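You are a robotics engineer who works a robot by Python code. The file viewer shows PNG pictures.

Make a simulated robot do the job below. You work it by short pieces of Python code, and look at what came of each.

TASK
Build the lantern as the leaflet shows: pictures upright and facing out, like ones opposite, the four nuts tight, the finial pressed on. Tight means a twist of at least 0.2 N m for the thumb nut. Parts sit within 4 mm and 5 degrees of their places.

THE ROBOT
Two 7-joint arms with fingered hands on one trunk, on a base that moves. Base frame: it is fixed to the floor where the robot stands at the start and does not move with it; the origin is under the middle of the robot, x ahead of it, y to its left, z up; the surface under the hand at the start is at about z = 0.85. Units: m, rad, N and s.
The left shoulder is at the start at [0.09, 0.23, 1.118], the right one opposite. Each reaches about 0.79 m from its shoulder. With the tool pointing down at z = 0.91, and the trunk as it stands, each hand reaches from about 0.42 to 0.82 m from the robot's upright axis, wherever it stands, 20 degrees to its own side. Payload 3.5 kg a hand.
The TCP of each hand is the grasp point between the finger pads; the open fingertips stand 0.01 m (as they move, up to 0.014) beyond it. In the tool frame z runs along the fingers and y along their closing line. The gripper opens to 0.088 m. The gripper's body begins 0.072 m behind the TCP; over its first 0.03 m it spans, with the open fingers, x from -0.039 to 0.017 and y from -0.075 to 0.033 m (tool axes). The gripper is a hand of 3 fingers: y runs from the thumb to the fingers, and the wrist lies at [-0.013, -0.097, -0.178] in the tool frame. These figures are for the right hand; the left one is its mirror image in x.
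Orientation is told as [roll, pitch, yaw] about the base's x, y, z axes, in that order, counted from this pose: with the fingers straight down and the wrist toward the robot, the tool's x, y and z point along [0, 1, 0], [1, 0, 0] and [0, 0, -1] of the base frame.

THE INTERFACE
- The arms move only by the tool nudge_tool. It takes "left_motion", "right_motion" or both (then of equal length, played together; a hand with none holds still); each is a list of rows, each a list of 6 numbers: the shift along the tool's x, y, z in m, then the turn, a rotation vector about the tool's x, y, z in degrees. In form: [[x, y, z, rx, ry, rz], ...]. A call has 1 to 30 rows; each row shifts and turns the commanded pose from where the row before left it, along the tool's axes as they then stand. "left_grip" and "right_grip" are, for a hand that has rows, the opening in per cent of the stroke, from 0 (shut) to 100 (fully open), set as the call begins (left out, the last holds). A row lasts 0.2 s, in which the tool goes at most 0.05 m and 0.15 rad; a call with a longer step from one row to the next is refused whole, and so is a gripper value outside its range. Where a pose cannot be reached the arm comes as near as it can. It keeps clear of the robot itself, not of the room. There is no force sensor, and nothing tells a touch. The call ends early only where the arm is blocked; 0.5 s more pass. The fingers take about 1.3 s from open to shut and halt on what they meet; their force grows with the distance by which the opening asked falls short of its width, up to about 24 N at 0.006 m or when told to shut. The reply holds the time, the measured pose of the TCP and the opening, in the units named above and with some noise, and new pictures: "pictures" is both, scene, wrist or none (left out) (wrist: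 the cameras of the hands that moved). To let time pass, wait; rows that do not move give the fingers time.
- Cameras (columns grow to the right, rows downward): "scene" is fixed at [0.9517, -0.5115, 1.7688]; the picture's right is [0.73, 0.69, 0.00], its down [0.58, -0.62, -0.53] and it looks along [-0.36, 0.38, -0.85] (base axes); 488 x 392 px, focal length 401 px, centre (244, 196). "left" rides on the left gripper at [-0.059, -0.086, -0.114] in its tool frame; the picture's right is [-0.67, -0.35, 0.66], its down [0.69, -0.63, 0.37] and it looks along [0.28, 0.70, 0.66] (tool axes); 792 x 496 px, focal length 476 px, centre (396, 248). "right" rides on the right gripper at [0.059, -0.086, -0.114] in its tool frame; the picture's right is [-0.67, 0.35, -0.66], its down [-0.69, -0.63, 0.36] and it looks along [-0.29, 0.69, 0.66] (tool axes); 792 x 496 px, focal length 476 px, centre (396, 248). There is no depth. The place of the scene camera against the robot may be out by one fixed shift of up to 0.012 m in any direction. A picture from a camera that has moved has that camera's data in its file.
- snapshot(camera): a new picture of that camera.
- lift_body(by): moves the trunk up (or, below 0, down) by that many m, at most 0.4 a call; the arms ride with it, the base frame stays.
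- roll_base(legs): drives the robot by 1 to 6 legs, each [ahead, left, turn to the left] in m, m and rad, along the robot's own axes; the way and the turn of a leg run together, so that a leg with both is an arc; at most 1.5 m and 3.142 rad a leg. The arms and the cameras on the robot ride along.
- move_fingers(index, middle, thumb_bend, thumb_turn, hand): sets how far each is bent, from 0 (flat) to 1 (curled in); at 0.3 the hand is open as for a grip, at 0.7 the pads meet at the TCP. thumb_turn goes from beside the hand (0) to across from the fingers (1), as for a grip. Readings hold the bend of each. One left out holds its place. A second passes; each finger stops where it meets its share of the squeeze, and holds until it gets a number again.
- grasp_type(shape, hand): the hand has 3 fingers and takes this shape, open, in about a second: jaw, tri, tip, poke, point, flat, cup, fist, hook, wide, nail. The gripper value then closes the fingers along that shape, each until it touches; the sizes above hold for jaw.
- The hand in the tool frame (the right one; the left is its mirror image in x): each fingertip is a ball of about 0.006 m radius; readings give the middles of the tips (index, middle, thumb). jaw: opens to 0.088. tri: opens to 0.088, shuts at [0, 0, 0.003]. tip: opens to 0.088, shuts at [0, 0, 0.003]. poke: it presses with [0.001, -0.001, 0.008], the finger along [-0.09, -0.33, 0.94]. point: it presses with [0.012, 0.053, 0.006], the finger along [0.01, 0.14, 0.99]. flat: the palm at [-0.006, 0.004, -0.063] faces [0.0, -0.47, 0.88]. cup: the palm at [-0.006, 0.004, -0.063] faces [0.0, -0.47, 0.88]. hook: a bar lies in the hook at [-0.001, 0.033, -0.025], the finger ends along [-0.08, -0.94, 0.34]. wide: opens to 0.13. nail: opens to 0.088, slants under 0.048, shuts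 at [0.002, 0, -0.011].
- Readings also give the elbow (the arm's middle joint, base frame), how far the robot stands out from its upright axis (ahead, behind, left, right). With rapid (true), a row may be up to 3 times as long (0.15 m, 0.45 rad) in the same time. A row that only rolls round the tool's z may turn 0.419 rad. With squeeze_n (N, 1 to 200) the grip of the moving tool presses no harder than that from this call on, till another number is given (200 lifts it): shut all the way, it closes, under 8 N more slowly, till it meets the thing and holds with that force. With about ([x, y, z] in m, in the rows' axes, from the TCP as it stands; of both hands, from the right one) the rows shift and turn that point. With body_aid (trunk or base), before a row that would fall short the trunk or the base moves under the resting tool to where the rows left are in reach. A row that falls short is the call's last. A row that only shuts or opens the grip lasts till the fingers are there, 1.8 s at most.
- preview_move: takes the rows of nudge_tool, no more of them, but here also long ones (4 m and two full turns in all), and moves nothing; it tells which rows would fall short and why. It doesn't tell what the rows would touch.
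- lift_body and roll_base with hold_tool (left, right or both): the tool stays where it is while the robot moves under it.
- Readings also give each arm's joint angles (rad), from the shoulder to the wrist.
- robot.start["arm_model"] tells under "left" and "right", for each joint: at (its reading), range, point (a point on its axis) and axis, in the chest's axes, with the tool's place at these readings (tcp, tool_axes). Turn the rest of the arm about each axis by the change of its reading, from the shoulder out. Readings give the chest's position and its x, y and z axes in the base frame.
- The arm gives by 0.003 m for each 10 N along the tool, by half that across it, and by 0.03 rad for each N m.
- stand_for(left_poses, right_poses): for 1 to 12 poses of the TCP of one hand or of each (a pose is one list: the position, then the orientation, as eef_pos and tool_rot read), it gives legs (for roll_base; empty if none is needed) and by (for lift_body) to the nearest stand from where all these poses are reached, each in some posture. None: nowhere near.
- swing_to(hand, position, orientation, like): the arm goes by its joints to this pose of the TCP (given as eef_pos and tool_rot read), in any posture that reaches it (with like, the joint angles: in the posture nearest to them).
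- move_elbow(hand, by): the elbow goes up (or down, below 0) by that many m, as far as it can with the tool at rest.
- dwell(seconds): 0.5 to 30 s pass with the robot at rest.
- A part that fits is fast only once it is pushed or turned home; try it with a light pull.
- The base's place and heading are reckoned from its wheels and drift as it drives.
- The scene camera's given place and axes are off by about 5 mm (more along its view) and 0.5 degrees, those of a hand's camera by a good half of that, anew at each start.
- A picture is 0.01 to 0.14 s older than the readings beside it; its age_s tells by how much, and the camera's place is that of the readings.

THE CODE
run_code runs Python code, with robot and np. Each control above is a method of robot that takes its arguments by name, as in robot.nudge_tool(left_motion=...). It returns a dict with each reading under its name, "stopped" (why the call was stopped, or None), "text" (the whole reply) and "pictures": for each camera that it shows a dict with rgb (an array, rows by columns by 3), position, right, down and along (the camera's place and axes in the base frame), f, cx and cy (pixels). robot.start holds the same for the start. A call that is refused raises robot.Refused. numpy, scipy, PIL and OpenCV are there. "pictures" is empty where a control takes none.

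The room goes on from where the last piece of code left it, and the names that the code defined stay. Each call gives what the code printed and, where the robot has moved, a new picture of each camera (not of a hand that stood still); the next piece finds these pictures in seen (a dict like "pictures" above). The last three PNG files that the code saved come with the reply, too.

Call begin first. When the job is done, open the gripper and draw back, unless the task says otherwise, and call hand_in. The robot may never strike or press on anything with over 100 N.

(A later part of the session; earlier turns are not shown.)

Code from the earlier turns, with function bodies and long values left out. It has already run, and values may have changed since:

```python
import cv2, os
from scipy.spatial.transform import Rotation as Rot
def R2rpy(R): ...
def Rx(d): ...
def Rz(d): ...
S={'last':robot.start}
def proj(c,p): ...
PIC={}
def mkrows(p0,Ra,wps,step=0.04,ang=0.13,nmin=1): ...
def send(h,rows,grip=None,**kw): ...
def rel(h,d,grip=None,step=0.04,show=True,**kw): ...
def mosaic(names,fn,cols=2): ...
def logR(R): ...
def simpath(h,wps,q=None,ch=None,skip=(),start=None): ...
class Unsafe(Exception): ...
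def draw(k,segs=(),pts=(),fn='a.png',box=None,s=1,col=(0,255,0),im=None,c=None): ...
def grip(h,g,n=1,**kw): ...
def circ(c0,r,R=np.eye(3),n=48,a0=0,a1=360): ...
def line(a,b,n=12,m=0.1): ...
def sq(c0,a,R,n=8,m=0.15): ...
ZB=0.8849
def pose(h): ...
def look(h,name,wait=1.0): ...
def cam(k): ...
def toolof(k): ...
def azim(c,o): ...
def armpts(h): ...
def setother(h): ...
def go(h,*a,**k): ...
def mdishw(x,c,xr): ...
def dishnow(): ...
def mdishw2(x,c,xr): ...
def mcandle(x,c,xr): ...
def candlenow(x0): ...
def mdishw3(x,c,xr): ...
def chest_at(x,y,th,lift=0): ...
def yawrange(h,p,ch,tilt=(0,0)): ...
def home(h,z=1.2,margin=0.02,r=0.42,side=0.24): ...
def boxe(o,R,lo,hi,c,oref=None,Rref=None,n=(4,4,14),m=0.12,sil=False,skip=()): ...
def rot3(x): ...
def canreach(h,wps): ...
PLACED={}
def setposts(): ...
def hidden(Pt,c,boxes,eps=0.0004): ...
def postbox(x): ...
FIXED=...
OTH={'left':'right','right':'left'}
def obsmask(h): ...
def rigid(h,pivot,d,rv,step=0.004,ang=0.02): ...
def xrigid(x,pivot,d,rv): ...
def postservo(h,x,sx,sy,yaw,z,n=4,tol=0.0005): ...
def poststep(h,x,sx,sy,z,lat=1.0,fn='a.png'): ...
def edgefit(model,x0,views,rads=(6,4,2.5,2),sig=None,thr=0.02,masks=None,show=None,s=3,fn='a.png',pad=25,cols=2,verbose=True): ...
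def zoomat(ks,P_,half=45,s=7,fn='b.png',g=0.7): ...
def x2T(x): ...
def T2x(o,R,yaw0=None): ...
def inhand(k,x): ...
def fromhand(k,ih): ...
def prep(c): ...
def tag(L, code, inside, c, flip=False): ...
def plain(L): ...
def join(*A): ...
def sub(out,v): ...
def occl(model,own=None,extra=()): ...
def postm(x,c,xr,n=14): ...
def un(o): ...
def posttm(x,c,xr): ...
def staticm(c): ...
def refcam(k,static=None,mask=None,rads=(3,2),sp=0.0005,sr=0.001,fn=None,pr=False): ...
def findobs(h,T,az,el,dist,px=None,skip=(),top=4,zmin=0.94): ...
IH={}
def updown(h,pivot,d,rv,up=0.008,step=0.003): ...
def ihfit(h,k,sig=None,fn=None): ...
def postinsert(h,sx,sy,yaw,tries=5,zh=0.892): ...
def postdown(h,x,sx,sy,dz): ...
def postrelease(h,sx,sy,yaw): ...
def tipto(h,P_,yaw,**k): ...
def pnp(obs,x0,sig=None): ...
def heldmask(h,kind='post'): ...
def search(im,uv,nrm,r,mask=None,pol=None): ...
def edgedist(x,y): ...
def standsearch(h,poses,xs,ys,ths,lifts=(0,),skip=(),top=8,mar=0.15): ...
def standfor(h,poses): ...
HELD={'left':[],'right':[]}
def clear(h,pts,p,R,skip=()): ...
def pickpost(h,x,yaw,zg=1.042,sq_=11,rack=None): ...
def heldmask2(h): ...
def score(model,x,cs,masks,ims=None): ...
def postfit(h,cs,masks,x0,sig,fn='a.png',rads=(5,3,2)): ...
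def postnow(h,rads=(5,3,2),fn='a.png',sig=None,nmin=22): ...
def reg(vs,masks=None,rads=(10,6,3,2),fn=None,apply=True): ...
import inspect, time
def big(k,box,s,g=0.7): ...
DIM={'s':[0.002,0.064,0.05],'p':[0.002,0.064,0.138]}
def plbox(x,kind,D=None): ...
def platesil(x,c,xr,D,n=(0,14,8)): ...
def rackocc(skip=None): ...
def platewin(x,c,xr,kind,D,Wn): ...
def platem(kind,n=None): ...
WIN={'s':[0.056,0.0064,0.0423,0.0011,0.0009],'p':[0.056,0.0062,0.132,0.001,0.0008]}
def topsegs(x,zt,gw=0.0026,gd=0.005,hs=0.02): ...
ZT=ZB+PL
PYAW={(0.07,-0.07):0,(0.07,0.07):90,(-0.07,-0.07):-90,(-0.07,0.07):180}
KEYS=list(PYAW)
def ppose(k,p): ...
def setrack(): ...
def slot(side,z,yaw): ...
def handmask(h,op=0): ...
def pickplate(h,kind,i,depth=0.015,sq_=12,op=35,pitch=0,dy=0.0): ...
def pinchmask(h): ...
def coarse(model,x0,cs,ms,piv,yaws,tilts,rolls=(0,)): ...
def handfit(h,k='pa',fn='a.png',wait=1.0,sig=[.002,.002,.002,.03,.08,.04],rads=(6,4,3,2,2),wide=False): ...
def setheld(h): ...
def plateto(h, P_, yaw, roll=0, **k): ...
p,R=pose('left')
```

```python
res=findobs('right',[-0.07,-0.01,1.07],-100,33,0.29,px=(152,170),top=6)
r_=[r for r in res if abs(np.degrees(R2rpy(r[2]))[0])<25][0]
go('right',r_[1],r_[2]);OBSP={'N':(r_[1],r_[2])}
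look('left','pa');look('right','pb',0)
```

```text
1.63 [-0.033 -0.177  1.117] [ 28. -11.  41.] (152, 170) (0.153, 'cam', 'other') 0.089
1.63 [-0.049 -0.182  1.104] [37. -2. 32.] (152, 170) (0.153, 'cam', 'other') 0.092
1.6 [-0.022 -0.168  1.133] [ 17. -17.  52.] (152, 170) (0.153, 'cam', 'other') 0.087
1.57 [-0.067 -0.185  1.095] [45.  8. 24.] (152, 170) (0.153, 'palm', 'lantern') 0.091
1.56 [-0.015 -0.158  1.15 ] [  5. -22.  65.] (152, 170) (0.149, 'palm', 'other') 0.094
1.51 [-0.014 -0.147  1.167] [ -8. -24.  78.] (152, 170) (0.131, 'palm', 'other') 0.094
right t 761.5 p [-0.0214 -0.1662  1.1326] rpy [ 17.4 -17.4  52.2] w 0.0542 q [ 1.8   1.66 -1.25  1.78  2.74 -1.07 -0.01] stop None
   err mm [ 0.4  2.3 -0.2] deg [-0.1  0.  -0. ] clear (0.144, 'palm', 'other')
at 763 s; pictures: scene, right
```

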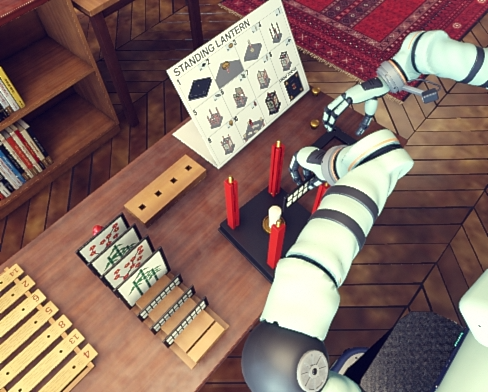

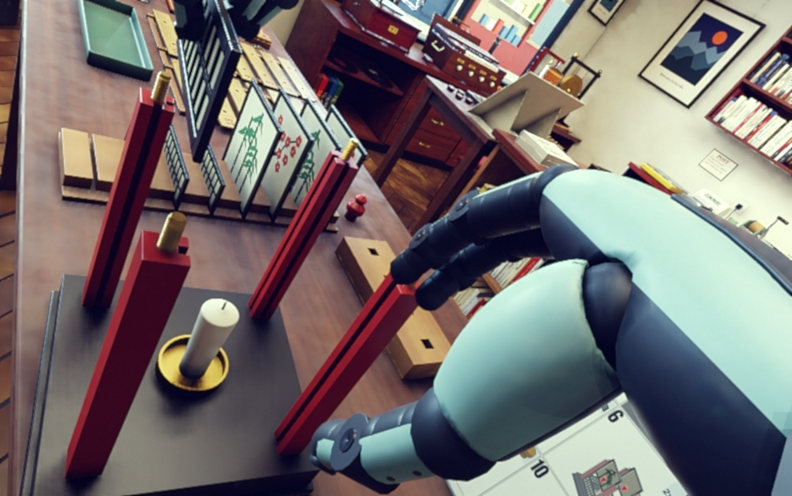

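```python
def camadj(c,v):
    Q=Rot.from_rotvec(v[3:]).as_matrix();d=dict(c);d.update(position=c['position']+v[:3],right=Q@c['right'],down=Q@c['down'],along=Q@c['along']);return d
def handboxes(k):
    p,R=toolof(k);m=1 if PIC[k]['hand']=='right' else -1
    B=[([-0.018,-0.02,-0.03],[0.016,0.02,0.011]),([-0.026,-0.05,-0.11],[0.022,0.04,-0.03]),([-0.045,-0.135,-0.22],[0.025,-0.01,-0.09]),([0.03,-0.12,-0.16],[0.085,-0.065,-0.1])]
    out=[]
    for lo,hi in B:
        lo=list(lo);hi=list(hi)
        if m<0: lo[0],hi[0]=-hi[0],-lo[0]
        out.append((p,R,lo,hi))
    return out
def mfit(cs,masks,bodies,rads=(5,3,2,2),csig=[.0007]*3+[.0015]*3,occ=None,thr=0.02,fn=None,focus=None,half=None):
    # bodies: dicts with x, gen(x,c,r), piv(x), sig (None: fixed), box(x)
    ims=[prep(c) for c in cs];fb=[b for b in bodies if b['sig'] is not None];nb=len(fb);nc=len(cs)
    sig=np.concatenate([b['sig'] for b in fb]+[csig]*nc);acc=np.zeros(len(sig));cs0=cs
    for r in rads:
        cs=[camadj(c,acc[6*(nb+j):6*(nb+j+1)]) for j,c in enumerate(cs0)];rows=[];es=[];ws=[];dbg=[];own=[]
        boxes=[bx for b in bodies for bx in b['box'](b['x'])]
        for j,(c,im,mk) in enumerate(zip(cs,ims,masks)):
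            for b in bodies:
                out=b['gen'](b['x'],c,r)
                if out is None: continue
                out=sub(out,~hidden(out[0],c,boxes+(occ[j] if occ else []),eps=b.get('eps',0.0004)))
                Pt,Tn,pol=out
                if not len(Pt): continue
                fr=(Pt-c['position'])@c['along']>0.02
                uv=proj(c,Pt);t=proj(c,Pt+Tn*1e-4)-uv;t/=np.linalg.norm(t,axis=1)[:,None]+1e-12;nr=np.stack([-t[:,1],t[:,0]],1)
                d,m,ok=search(im,uv,nr,r,mk,pol);ok&=(m>thr)&fr
                g=np.stack([((proj(c,Pt+1e-5*np.eye(3)[i])-uv)*nr).sum(1)/1e-5 for i in range(3)],1)
                J=np.zeros((len(Pt),len(sig)))
                if b['sig'] is not None:
                    i=[id(q) for q in fb].index(id(b));J[:,6*i:6*i+3]=g;J[:,6*i+3:6*i+6]=np.cross(Pt-b['piv'](b['x']),g)
                J[:,6*(nb+j):6*(nb+j)+3]=-g;J[:,6*(nb+j)+3:6*(nb+j)+6]=-np.cross(Pt-c['position'],g)
                rows.append(J[ok]);es.append(d[ok]);ws.append(np.minimum(1,m[ok]/(3*thr))*b.get('w',1.));dbg.append((j,uv,ok));own+=[(b['name'],j)]*int(ok.sum())
        J=np.vstack(rows)*sig;d=np.concatenate(es);w0_=np.concatenate(ws);z=np.zeros(len(sig))
        for it in range(8):
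            e=J@z-d;w=w0_**2/(1+(e/max(0.5,r/4 if it>2 else r/2))**2);A=J.T@(J*w[:,None])/0.25+np.eye(len(sig))
            z=np.linalg.solve(A,J.T@(w*d)/0.25-acc/sig)
        e=J@z-d;z=z*sig;acc+=z
        for i,b in enumerate(fb): b['x']=xrigid(b['x'],b['piv'](b['x']),z[6*i:6*i+3],z[6*i+3:6*i+6])
    sd=np.sqrt(np.diag(np.linalg.inv(A)))*sig
    for i,b in enumerate(fb): b['sd']=sd[6*i:6*i+6]
    for b in bodies:
        b['n']=[sum(1 for o,ee in zip(own,e) if o==(b['name'],j) and abs(ee)<1) for j in range(nc)]
        ee=[abs(ee) for o,ee in zip(own,e) if o[0]==b['name']];b['res']=round(float(np.median(ee)),2) if ee else 9
    cs=[camadj(c,acc[6*(nb+j):6*(nb+j+1)]) for j,c in enumerate(cs0)];S['cs']=cs;S['cacc']=acc[6*nb:];S['dbg']=dbg
    if fn:
        out=[]
        for j,c in enumerate(cs):
            H,W_=c['rgb'].shape[:2];box=[0,0,W_,H]
            if focus is not None:
                v=proj(c,np.array(focus));box=[int(max(0,v[:,0].min()-30)),int(max(0,v[:,1].min()-30)),int(min(W_,v[:,0].max()+30)),int(min(H,v[:,1].max()+30))]
                if box[2]-box[0]<20 or box[3]-box[1]<20: box=[0,0,W_,H]
            ss=min(4,780/(box[2]-box[0]),700/(box[3]-box[1]));im=draw(None,fn=None,box=box,s=ss,c=c);im=(255*(im/255.)**0.7).astype(np.uint8)
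            for jj,uv,ok in dbg:
                if jj!=j: continue
                for p_,o in zip(uv,ok):
                    if np.abs(p_).max()<5000: cv2.circle(im,tuple(int(round(t*16)) for t in ((p_+0.5-box[:2])*ss-0.5)),16,(0,255,0) if o else (255,0,255),-1,cv2.LINE_AA,4)
            out.append(im)
        mosaic(out,fn,2)
    return cs
def basegen(x,c,r):
    return join(plain(sq([0,0,ZB],0.0949,np.eye(3),24,0.03)),tag([circ([-0.0004,0.0004,0.8968],0.0274,n=24,a0=azim(c,[0,0])+90,a1=azim(c,[0,0])+270)],4,np.array([0,0,0.8968]),c))
def postgen(x,c,r):
    o=x[:3];R=rot3(x[3:6]);A=[un(postm(x,c,x,n=22))]
    v=c['position']-o;s=np.cross(R[:,2],v);s/=np.linalg.norm(s)
    A.append(tag([line(o+sg*s*0.0039+R[:,2]*0.003,o+sg*s*0.0039+R[:,2]*0.014,5,0) for sg in (-1,1)],4,o+R[:,2]*0.008,c))
    return join(*A)
def plategen(kind):
    def g(x,c,r):
        w=platewin(x,c,x,kind,DIM[kind],WIN[kind])
        if r>3 and w is not None: return join(w)
        return join(platesil(x,c,x,DIM[kind],(0,14,8) if kind=='s' else (0,14,14)),w)
    return g
INPL={}
def scene_bodies(ps=0.006):
    B=[dict(name='base',x=np.zeros(6),gen=basegen,sig=None,box=lambda x:FIXED)]
    for k in KEYS: B.append(dict(name=k,x=PLACED[k].copy(),gen=postgen,piv=lambda x,k=k:np.array([k[0],k[1],ZB-0.012]),sig=np.array([.0002,.0002,.00005,ps,ps,.02]),box=lambda x:[postbox(x)]))
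    for k,(kind,x) in INPL.items(): B.append(dict(name=k,x=x,gen=lambda x,c,r:None,sig=None,box=lambda x,kind=kind:[plbox(x,kind)]))
    return B
def platebody(x,kind,sig=[.001,.001,.001,.02,.05,.05]):
    return dict(name='pl',x=x,gen=plategen(kind),piv=lambda x:x[:3]-rot3(x[3:6])[:,2]*0.017,sig=np.array(sig),box=lambda x:[plbox(x,kind)],eps=0.0012)
IH['left']=(np.array([-0.0016,-0.0019,-0.0146]),IH['left'][1])
x0=fromhand('pa',IH['left']);B=scene_bodies()+[platebody(x0,'s')]
t0=time.time();mfit([cam('pa'),cam('pb')],[pinchmask('left'),obsmask('right')],B,rads=(6,4,3,2,2),occ=[[],handboxes('pa')],fn='a.png',focus=[[-0.07,-0.085,1.05],[-0.07,0.085,1.05],[-0.07,-0.07,1.17],[-0.07,0.07,1.17]]);print(time.time()-t0)
for b in B[1:]: print(b['name'],b['x'][:3],np.degrees(b['x'][3:]).round(2),b['n'],b['res'],(b['sd']*1000).round(2))
print((S['cacc']*1000).round(1),inhand('pa',B[-1]['x'])[0])
```

```text
1.1276495456695557
(0.07, -0.07) [ 0.0706 -0.0695  1.0739] [-0.1   0.12 -0.44] [49, 22] 0.41 [0.16 0.14 0.05 1.16 1.75 8.3 ]
(0.07, 0.07) [0.0703 0.0696 1.0739] [ 0.15  0.03 88.39] [7, 53] 0.6 [ 0.15  0.17  0.05  3.85  2.41 10.16]
(-0.07, -0.07) [-0.07   -0.0694  1.0739] [ -0.2    0.03 -91.81] [45, 66] 0.33 [0.1  0.12 0.05 1.03 0.92 4.49]
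(-0.07, 0.07) [-0.0704  0.0702  1.0739] [  0.05  -0.05 178.55] [30, 63] 0.35 [0.11 0.17 0.05 1.76 1.04 5.74]
pl [-0.0695 -0.001   1.1674] [-0.61 -0.4  -0.34] [70, 32] 0.24 [0.21 0.26 0.21 2.09 1.88 1.34]
[-0.5  1.   0.4  1.5  1.8 -1.3 -1.1 -0.6 -0.   0.  -1.   0.7] [ 0.0001 -0.002  -0.0144]
at 763 s; pictures: a.png
```

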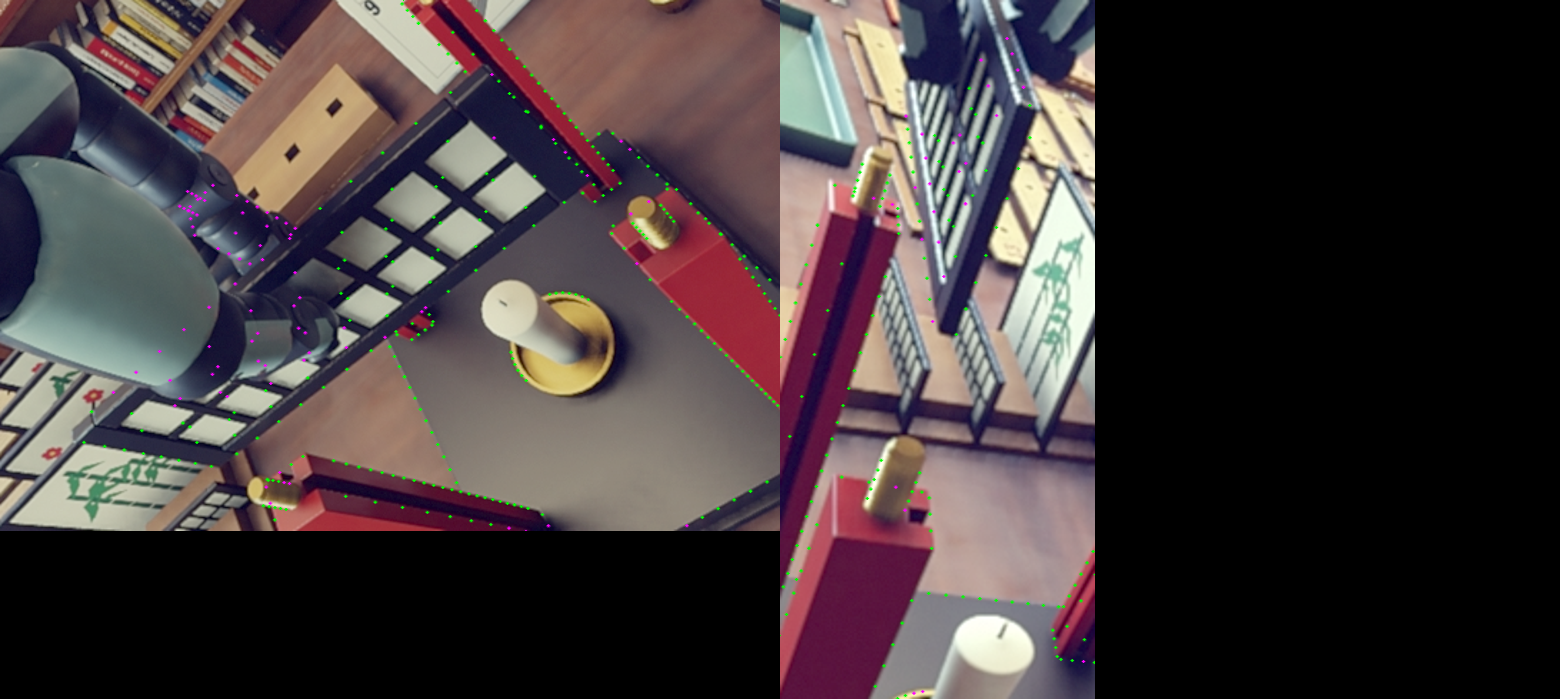

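```python
SIDE={'N':((-0.07,-0.07),(-0.07,0.07)),'F':((0.07,-0.07),(0.07,0.07)),'L':((-0.07,0.07),(0.07,0.07)),'R':((-0.07,-0.07),(0.07,-0.07))}
def groove(k,k2,z=None):
    x=PLACED[k];R=rot3(x[3:6]);u=np.r_[np.array(k2)-np.array(k),0];d=max([-R[:,0],R[:,1]],key=lambda d:d@u)
    return x[:3]+d*0.008+R[:,2]*(0 if z is None else z-ZT)
def perr(x,side,kind):
    a,b=SIDE[side];H=DIM[kind][2];R=rot3(x[3:6]);bot=x[:3]-R[:,2]*H
    gA,gB=groove(a,b),groove(b,a);u=(gB-gA);u[2]=0;u/=np.linalg.norm(u);sg=np.sign(R[:,1]@u);n=np.array([u[1],-u[0],0])
    out={}
    for nm,g,s in (('A',gA,-1),('B',gB,1)):
        c=bot+R[:,1]*sg*s*0.062;hgt=c[2]-ZT
        if hgt<0: c=c+R[:,2]*min(-hgt,H)
        k=a if nm=='A' else b;g=groove(k,b if nm=='A' else a,min(c[2],ZT))
        out[nm]=np.array([(c-g)@n,(c-g)@u,hgt])
    yaw=np.degrees(np.arctan2(-u[0]*sg,u[1]*sg))
    return out,bot,(gA+gB)/2,yaw,n,u*1.0
def platenow(h,side,fn='a.png',wait=0.9,rads=(6,4,3,2,2),wide=False,sig=[.001,.001,.001,.02,.05,.05],obs=True,x0=None,focus=None):
    kind=S['kind'];look(h,'pa',wait);o=OTH[h]
    if obs: look(o,'pb',0)
    x0=fromhand('pa',IH[h]) if x0 is None else x0;ms=[pinchmask(h)]+([obsmask(o)] if obs else []);cs=[cam('pa')]+([cam('pb')] if obs else [])
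    def run(x0):
        B=scene_bodies()+[platebody(x0,kind,sig)];a,b=SIDE[side];H=DIM[kind][2];zb=x0[2]-H
        fo=focus or [[k[0]*1.15,k[1]*1.15,z] for k in (a,b) for z in (zb-0.025,min(x0[2],zb+0.06))]
        mfit(cs,ms,B,rads=rads,occ=[[],handboxes('pa')],fn=fn,focus=fo);return B
    B=run(x0);need=(55 if kind=='s' else 45) if x0[2]>1.11 else 35
    if wide or B[-1]['n'][0]<need:
        m=lambda x,c,xr:join(platewin(x,c,xr,kind,DIM[kind],WIN[kind]))
        b=coarse(m,x0,cs[:1],ms[:1],x0[:3]-rot3(x0[3:6])[:,2]*0.017,np.arange(-12,12.1,1.5),np.arange(-6,6.1,1.5),(-3,0,3));print('  coarse',np.array(b[2]))
        B2=run(b[1])
        if sum(B2[-1]['n'])>sum(B[-1]['n']): B=B2
        else: B=run(x0)
    for b in B[1:5]:
        if sum(b['n'])>25: PLACED[b['name']]=b['x']
    x=B[-1]['x'];dc=S['cacc'][:6];c0=cs[0]['position']
    xr=xrigid(x,c0+dc[:3],-dc[:3],-dc[3:]);IH[h]=inhand('pa',xr)
    e,bot,mid,yaw,n,u=perr(x,side,kind);S['B']=B;S['x']=x
    print('  A',(e['A']*1000).round(1),'B',(e['B']*1000).round(1),'rot',np.degrees(x[3:6]).round(1),'n',B[-1]['n'],B[-1]['res'],'ih',(IH[h][0]*1000).round(1),'tcp z',toolof('pa')[0][2].round(4))
    if B[-1]['n'][0]<25: raise Unsafe('poor plate fit')
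    return x,e
def platealign(h,side,x,hgt,roll=0.0,dl=0.0,up=0.004,dn=0.0,mintilt=0.012):
    kind=S['kind'];e,bot,mid,yaw,n,u=perr(x,side,kind)
    Rt=Rot.from_rotvec(n*np.radians(roll)).as_matrix()@Rz(yaw);rv=logR(Rt@rot3(x[3:6]).T)
    if abs(rv@u)<mintilt: rv-=u*(rv@u)
    d=np.r_[mid[:2],ZT+hgt]+u*dl+n*dn-bot
    return updown(h,bot,d,rv,up=up)
x,e=platenow('left','N',fn=None)
platealign('left','N',x,0.022,up=0.004)
x,e=platenow('left','N')
```

```text
A [ 0.2 -2.1 44.8] B [ 1.7 -2.  43.6] rot [-0.6 -0.4 -0.3] n [70, 32] 0.22 ih [ -0.9  -1.5 -14. ] tcp z 1.1531
  A [-1.   0.6 21.5] B [-0.9 -0.8 21.8] rot [0.2 0.2 0.1] n [70, 35] 0.3 ih [ -1.2  -1.4 -14.1] tcp z 1.1317
at 767 s; pictures: scene, left, a.png
```

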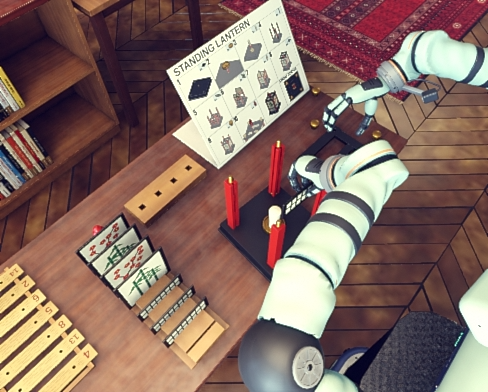

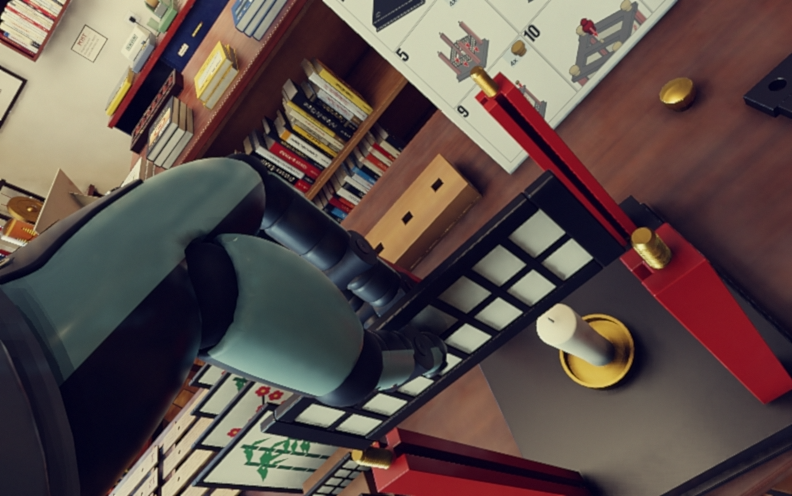

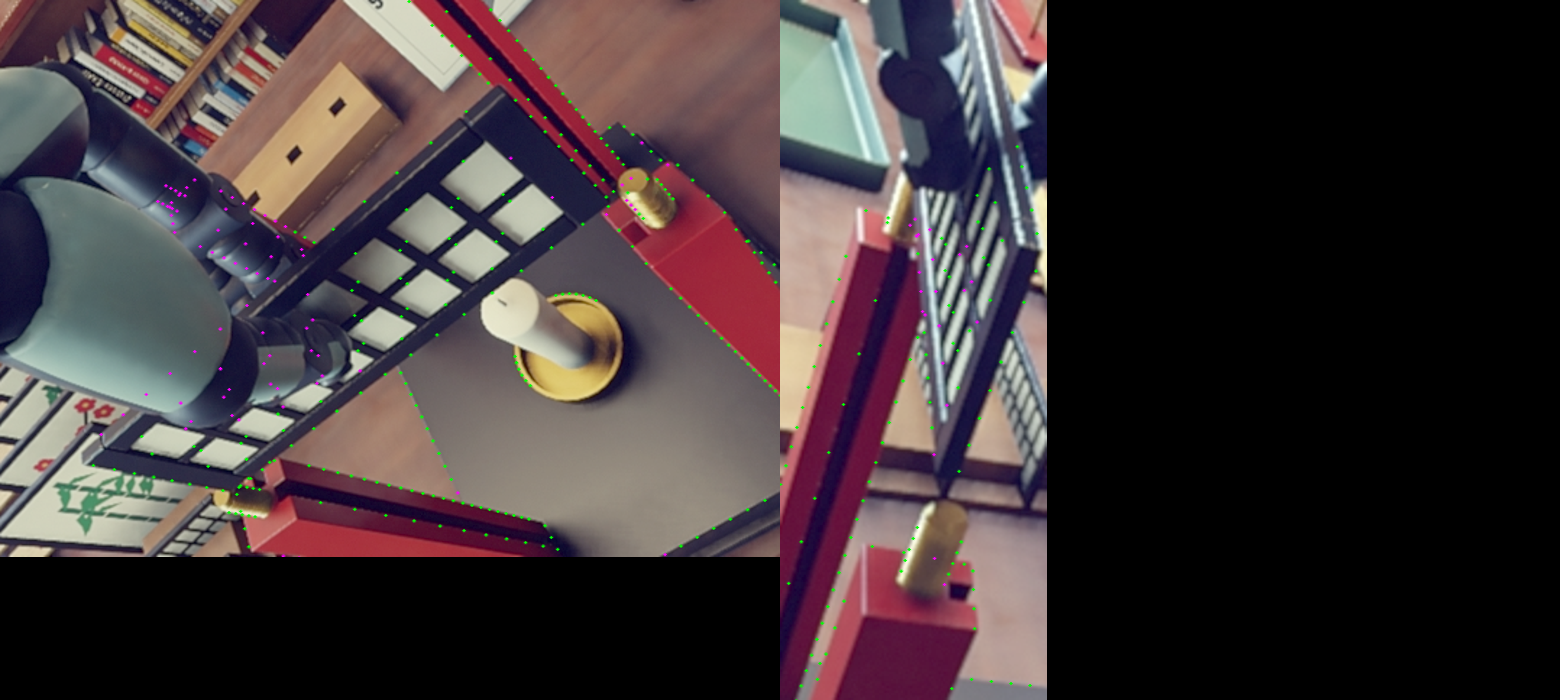

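```python
cs=S['cs'];x=S['x']
x14=edgefit(occl(platem('s'),None,[postbox(v) for v in PLACED.values()]),np.r_[x,DIM['s'],WIN['s']],cs,rads=(4,3,3,2),sig=[.001,.001,.001,.02,.03,.03,.0004,.0003,.0006,.001,.001,.001,.0005,.0005],masks=[pinchmask('left'),obsmask('right')],fn=None)
print((x14[6:]*1000).round(2))
def boxsegs(o,R,lo,hi):
    B=np.array([lo,hi]);L=[]
    for a in range(3):
        i,j=[k for k in range(3) if k!=a]
        for si in (0,1):
            for sj in (0,1):
                p=np.zeros(3);p[i]=B[si,i];p[j]=B[sj,j];q=p.copy();p[a]=lo[a];q[a]=hi[a];L.append((o+R@p,o+R@q))
    return L
sg=boxsegs(*plbox(x14[:6],'s',x14[6:9]))
g=lambda im:(255*(im/255.)**0.55).astype(np.uint8)
mosaic([g(draw(None,fn=None,box=[500,160,680,310],s=4.3,c=cs[0])),g(draw(None,segs=sg,fn=None,box=[500,160,680,310],s=4.3,c=cs[0])),g(draw(None,fn=None,box=[130,70,240,250],s=4.3,c=cs[1])),g(draw(None,segs=sg,fn=None,box=[130,70,240,250],s=4.3,c=cs[1]))],'a.png',2)
```

```text
fit [-0.0704  0.0009  1.1449  0.0014  0.0023 -0.      0.0014  0.0643  0.0499  0.0561  0.0066  0.0427  0.0013  0.0008] sd [0.1  0.11 0.16 1.9  2.78 1.21 0.06 0.09 0.26 0.13 0.19 0.23 0.05 0.08] n [77, 63] med res 0.2
[ 1.43 64.32 49.94 56.09  6.59 42.68  1.29  0.79]
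at 767 s; pictures: a.png
```

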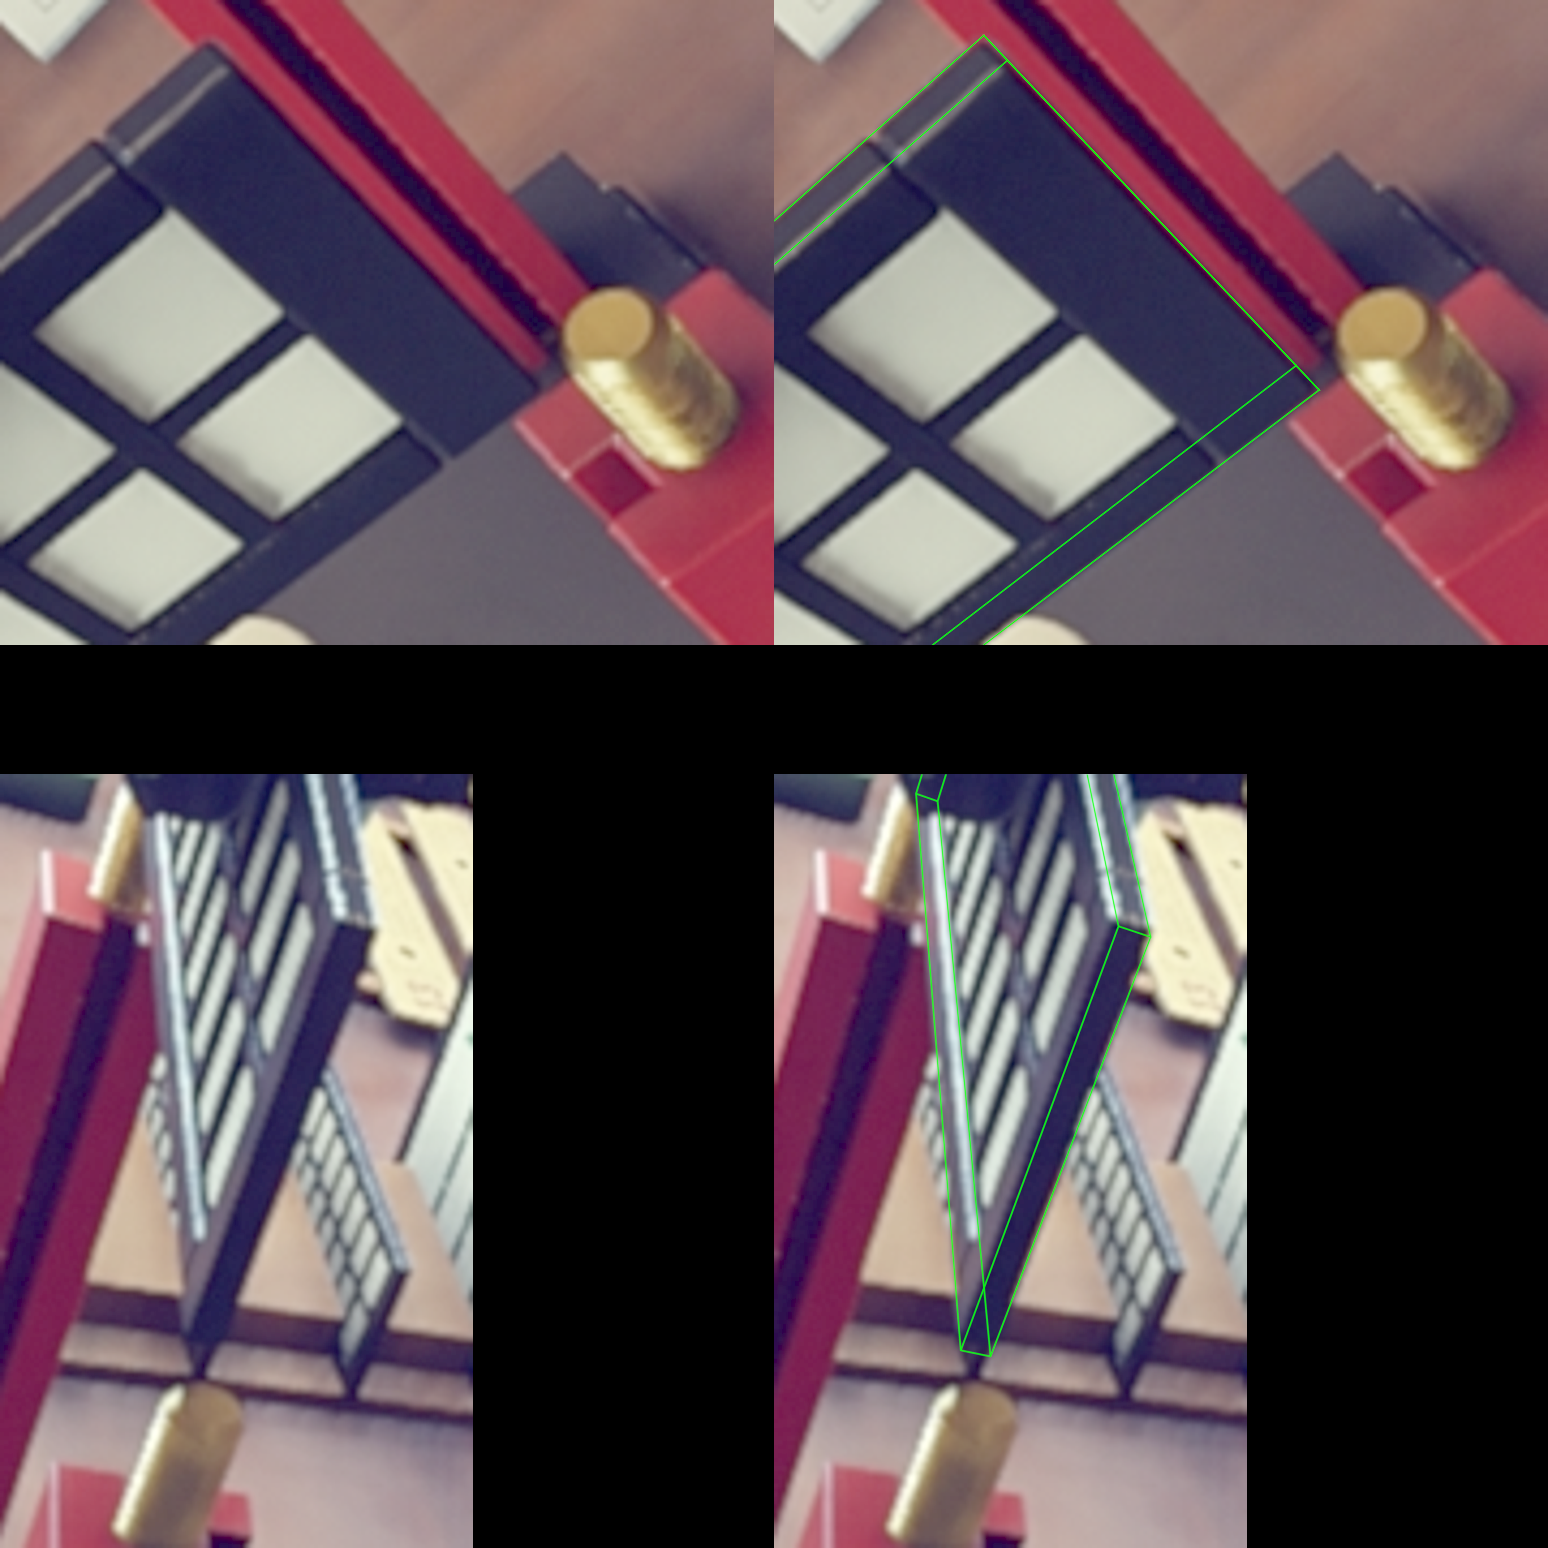

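```python
src=inspect.getsource(platewin).replace("y0=ys[i]+(bw if i>0 else 0);y1=ys[i+1]-(bw if i<nc-1 else 0)","y0=ys[i]+(bw if i>0 else EIN[kind]);y1=ys[i+1]-(bw if i<nc-1 else EIN[kind])")
EIN={'s':0.0008,'p':0.0005};exec(src)
DIM['s']=[0.0016,0.0642,0.0498];WIN['s']=[0.0561,0.0066,0.0427,0.0012,0.0008]
x,e=platenow('left','N',fn=None,wait=0)
platealign('left','N',x,0.005,up=0.004)
x,e=platenow('left','N')
```

```text
A [-0.8  0.8 21.2] B [-0.9 -0.8 21.6] rot [ 0.2 -0.   0. ] n [75, 35] 0.26 ih [ -1.   -1.3 -14.1] tcp z 1.1317
  A [0.5 1.3 4.9] B [ 0.3 -0.3  5.1] rot [ 0.1 -0.  -0. ] n [69, 34] 0.24 ih [ -1.   -1.4 -14.2] tcp z 1.1151
at 769 s; pictures: scene, left, a.png
```

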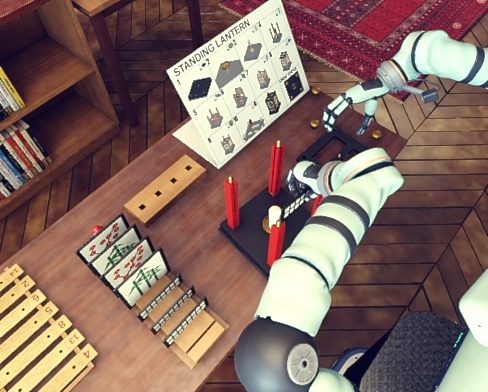

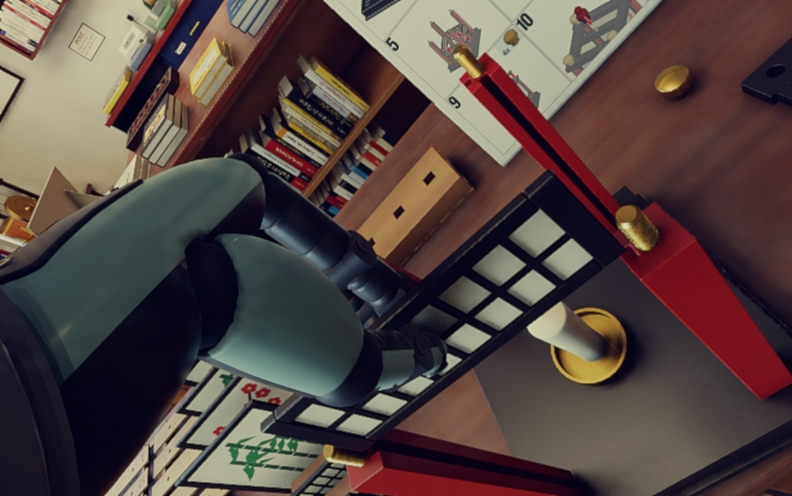

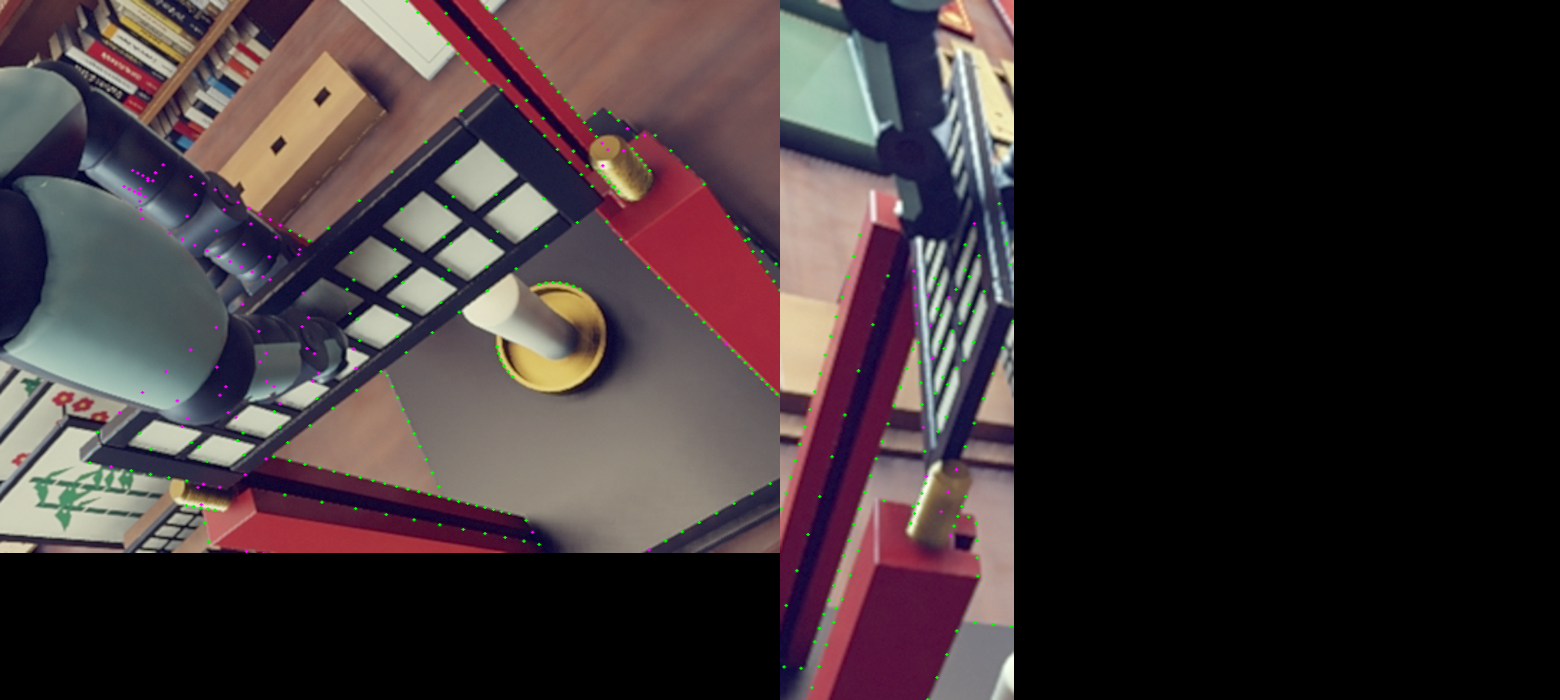

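```python
rel('left',[-0.0002,0,-0.009],step=0.0015,show=False)
x,e=platenow('left','N')
```

```text
A [ 0.1  0.4 -3.5] B [-0.3 -1.5 -3.2] rot [0.2 0.  0. ] n [68, 29] 0.29 ih [ -1.   -1.4 -14.1] tcp z 1.107
at 772 s; pictures: scene, left, a.png
```

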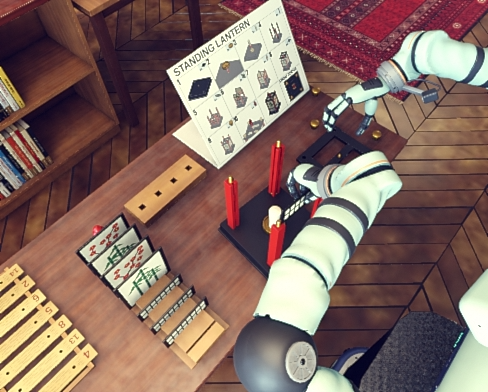

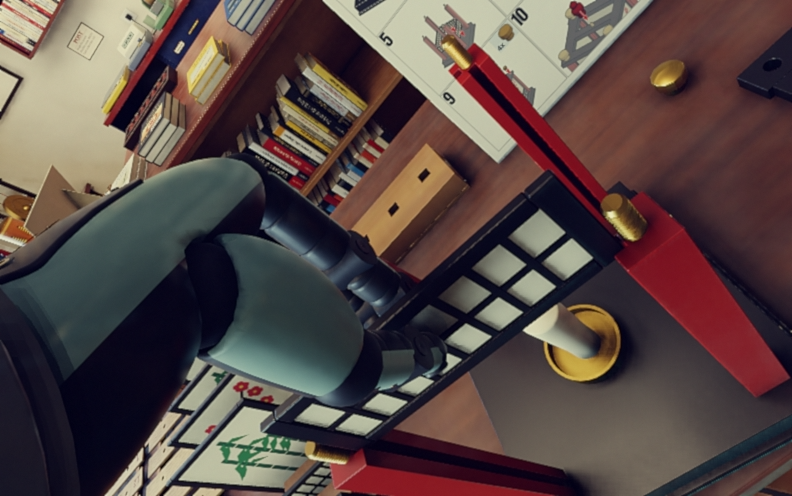

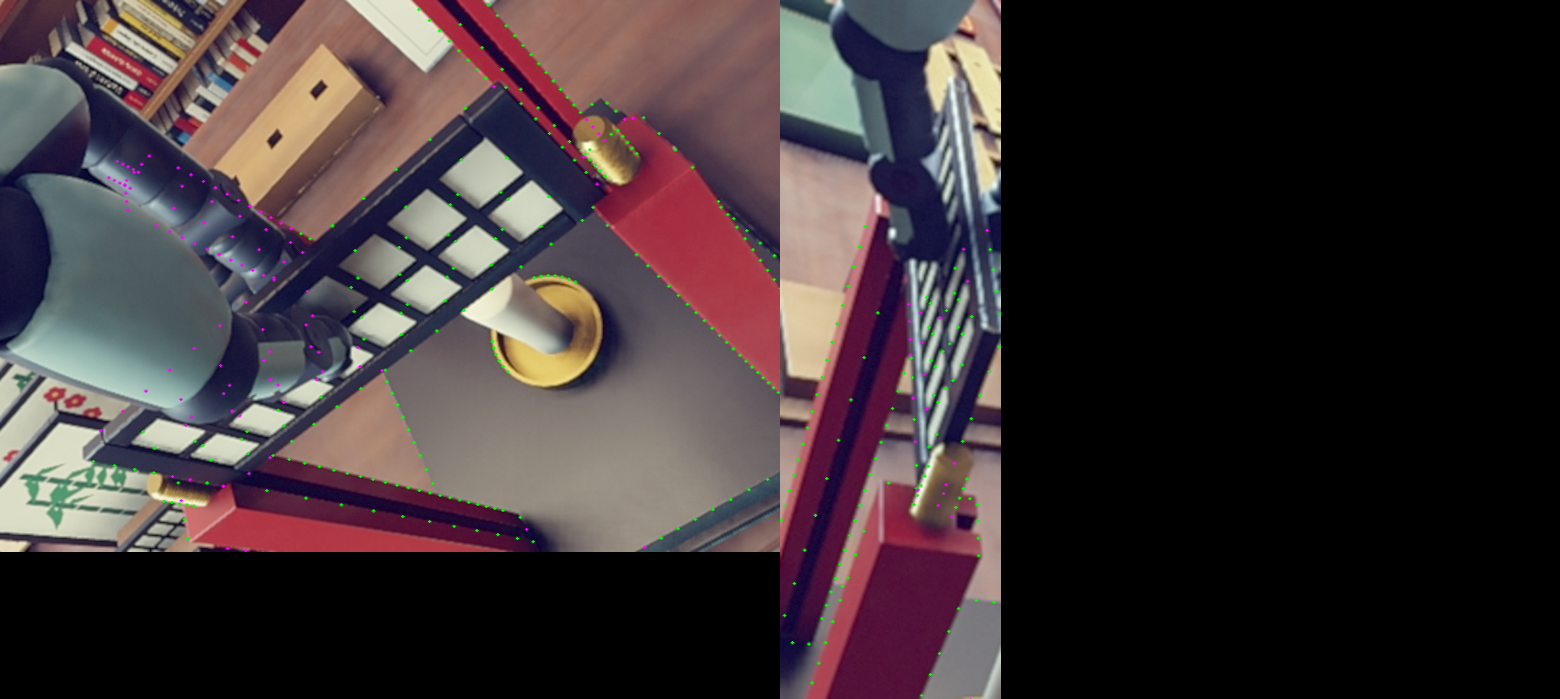

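```python
def platedown(h,side,x,dz,step=0.004,margin=0.012,**kw):
    kind=S['kind'];e,bot,mid,yaw,n,u=perr(x,side,kind);m=(e['A']+e['B'])/2
    d=np.clip(-0.8*(n*m[0]+u*m[1]),-0.0015,0.0015)+[0,0,dz];p,R=pose(h);HELD[h]=[];setother(h)
    w=simpath(h,[(p+d,R)],skip=('candle',))[0]
    if w[0]<margin: raise Unsafe('clearance %s'%(w,))
    ih0=IH[h][0].copy();r=send(h,mkrows(p,R,[(p+d,R)],step))
    if r['stopped']: raise Unsafe(r['stopped'])
    x,e=platenow(h,side,**kw);print('   clear',w,'slip mm',((IH[h][0]-ih0)*1000).round(1))
    if abs(IH[h][0][2]-ih0[2])>0.002: print('   SLIPPED')
    return x,e
x,e=platedown('left','N',x,-0.02,step=0.003,fn=None)
x,e=platedown('left','N',x,-0.04)
```

```text
A [ -0.3   2.1 -23.9] B [ -0.7  -1.  -23.7] rot [0.1 0.  0.1] n [63, 7] 0.23 ih [ -1.   -1.3 -14.1] tcp z 1.0864
   clear (0.064, 'palm', 'lantern') slip mm [0.  0.1 0.1]
  A [ -0.1   1.6 -64.4] B [ -1.6  -2.2 -63.6] rot [ 0.4 -0.   1.4] n [58, 9] 0.23 ih [ -1.1  -1.1 -13.7] tcp z 1.0464
   clear (0.035, 'palm', 'lantern') slip mm [-0.1  0.2  0.3]
at 778 s; pictures: scene, left, a.png
```

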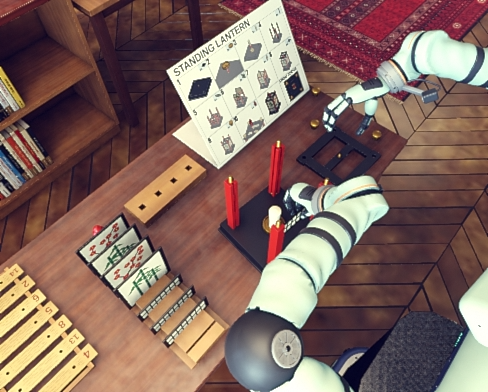

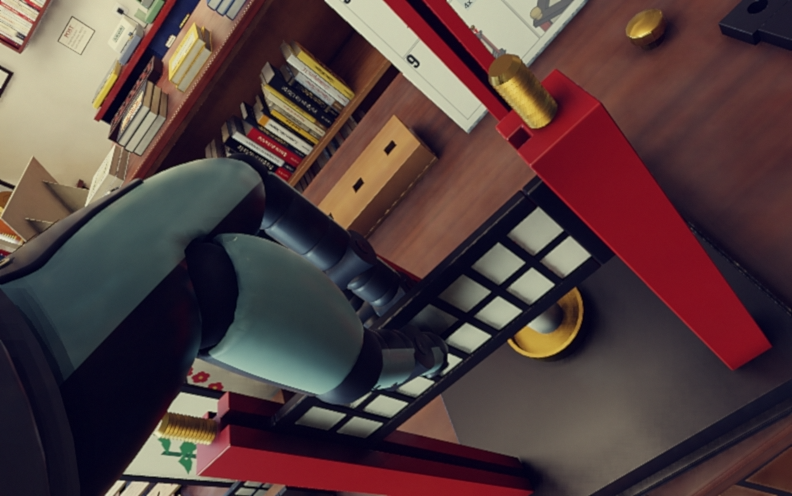

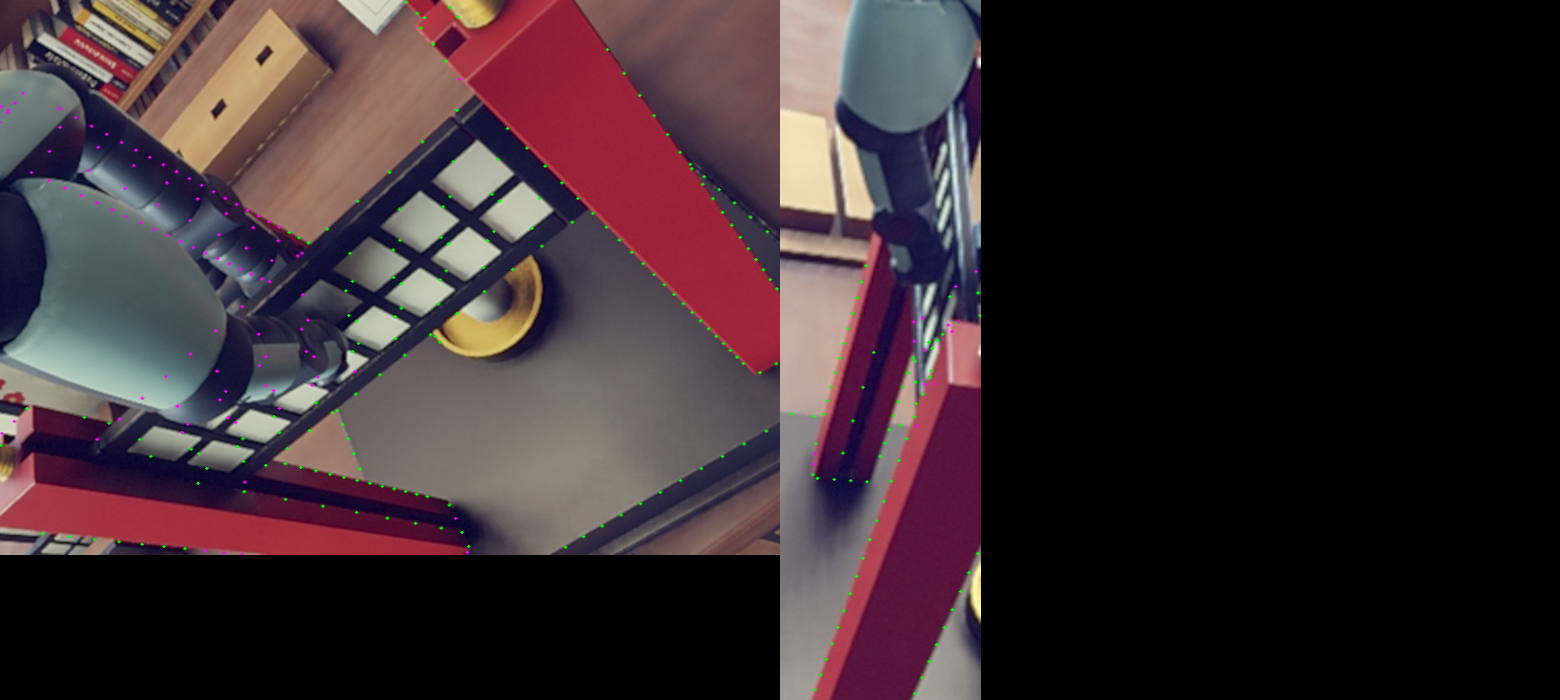

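```python
for b in S['B'][1:]: print(b['name'],b['x'][:3],np.degrees(b['x'][3:]).round(2),b['n'],b['res'])
print((S['cacc']*1000).round(1))
def scene_bodies(ps=0.006):
    B=[dict(name='base',x=np.zeros(6),gen=basegen,sig=None,box=lambda x:FIXED)]
    for k in KEYS:
        x=PLACED[k];p=np.array([x[0]-k[0],x[1]-k[1],(x[5]-np.radians(PYAW[k])+np.pi)%(2*np.pi)-np.pi]).clip([-.003,-.003,-.05],[.003,.003,.05])*[0.7,0.7,0.5]
        B.append(dict(name=k,x=ppose(k,p),gen=postgen,piv=lambda x,k=k:np.array([k[0],k[1],ZB-0.012]),sig=np.array([.00015,.00015,.00005,ps,ps,.02]),box=lambda x:[postbox(x)]))
    for k,(kind,x) in INPL.items(): B.append(dict(name=k,x=x,gen=lambda x,c,r:None,sig=None,box=lambda x,kind=kind:[plbox(x,kind)]))
    return B
x,e=platenow('left','N',wait=0,focus=[[-0.2,-0.2,0.88],[0.1,0.2,1.1],[-0.1,0.2,0.88],[-0.07,-0.07,1.1]])
for b in S['B'][1:]: print(b['name'],b['x'][:3],np.degrees(b['x'][3:]).round(2),b['n'],b['res'])
print((S['cacc']*1000).round(1))
```

```text
(0.07, -0.07) [ 0.0705 -0.0699  1.0739] [-0.02 -0.14 -0.67] [20, 29] 0.67
(0.07, 0.07) [0.0734 0.0749 1.0739] [-1.23  0.82 88.3 ] [3, 75] 0.45
(-0.07, -0.07) [-0.0678 -0.0696  1.0739] [ -0.08   0.68 -92.91] [57, 58] 0.22
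(-0.07, 0.07) [-0.0693  0.0743  1.0739] [ -0.87   0.22 180.29] [39, 25] 0.26
pl [-0.0693  0.0019  1.0597] [ 0.38 -0.01  1.42] [58, 9] 0.23
[ 0.3  1.1 -0.4  0.9  0.1  0.2 -1.1 -0.6 -0.2  0.4 -0.7 -0.1]
  A [ -0.2   1.6 -64.4] B [ -1.2  -1.7 -63.7] rot [ 0.4 -0.1  1.3] n [58, 9] 0.19 ih [ -1.1  -1.2 -13.8] tcp z 1.0464
(0.07, -0.07) [ 0.0705 -0.0698  1.0739] [-0.06  0.13 -0.34] [23, 22] 0.76
(0.07, 0.07) [0.0727 0.074  1.0739] [-1.12  0.76 89.16] [4, 72] 0.49
(-0.07, -0.07) [-0.0679 -0.0697  1.0739] [ -0.07   0.65 -92.7 ] [58, 59] 0.23
(-0.07, 0.07) [-0.0696  0.0737  1.0739] [ -0.99   0.16 180.04] [38, 23] 0.41
pl [-0.0693  0.0018  1.0597] [ 0.36 -0.06  1.35] [58, 9] 0.19
[ 0.3  1.  -0.5  1.1 -0.3 -0.5 -1.  -0.5 -0.3  0.3 -0.7  0.3]
at 778 s; pictures: a.png
```

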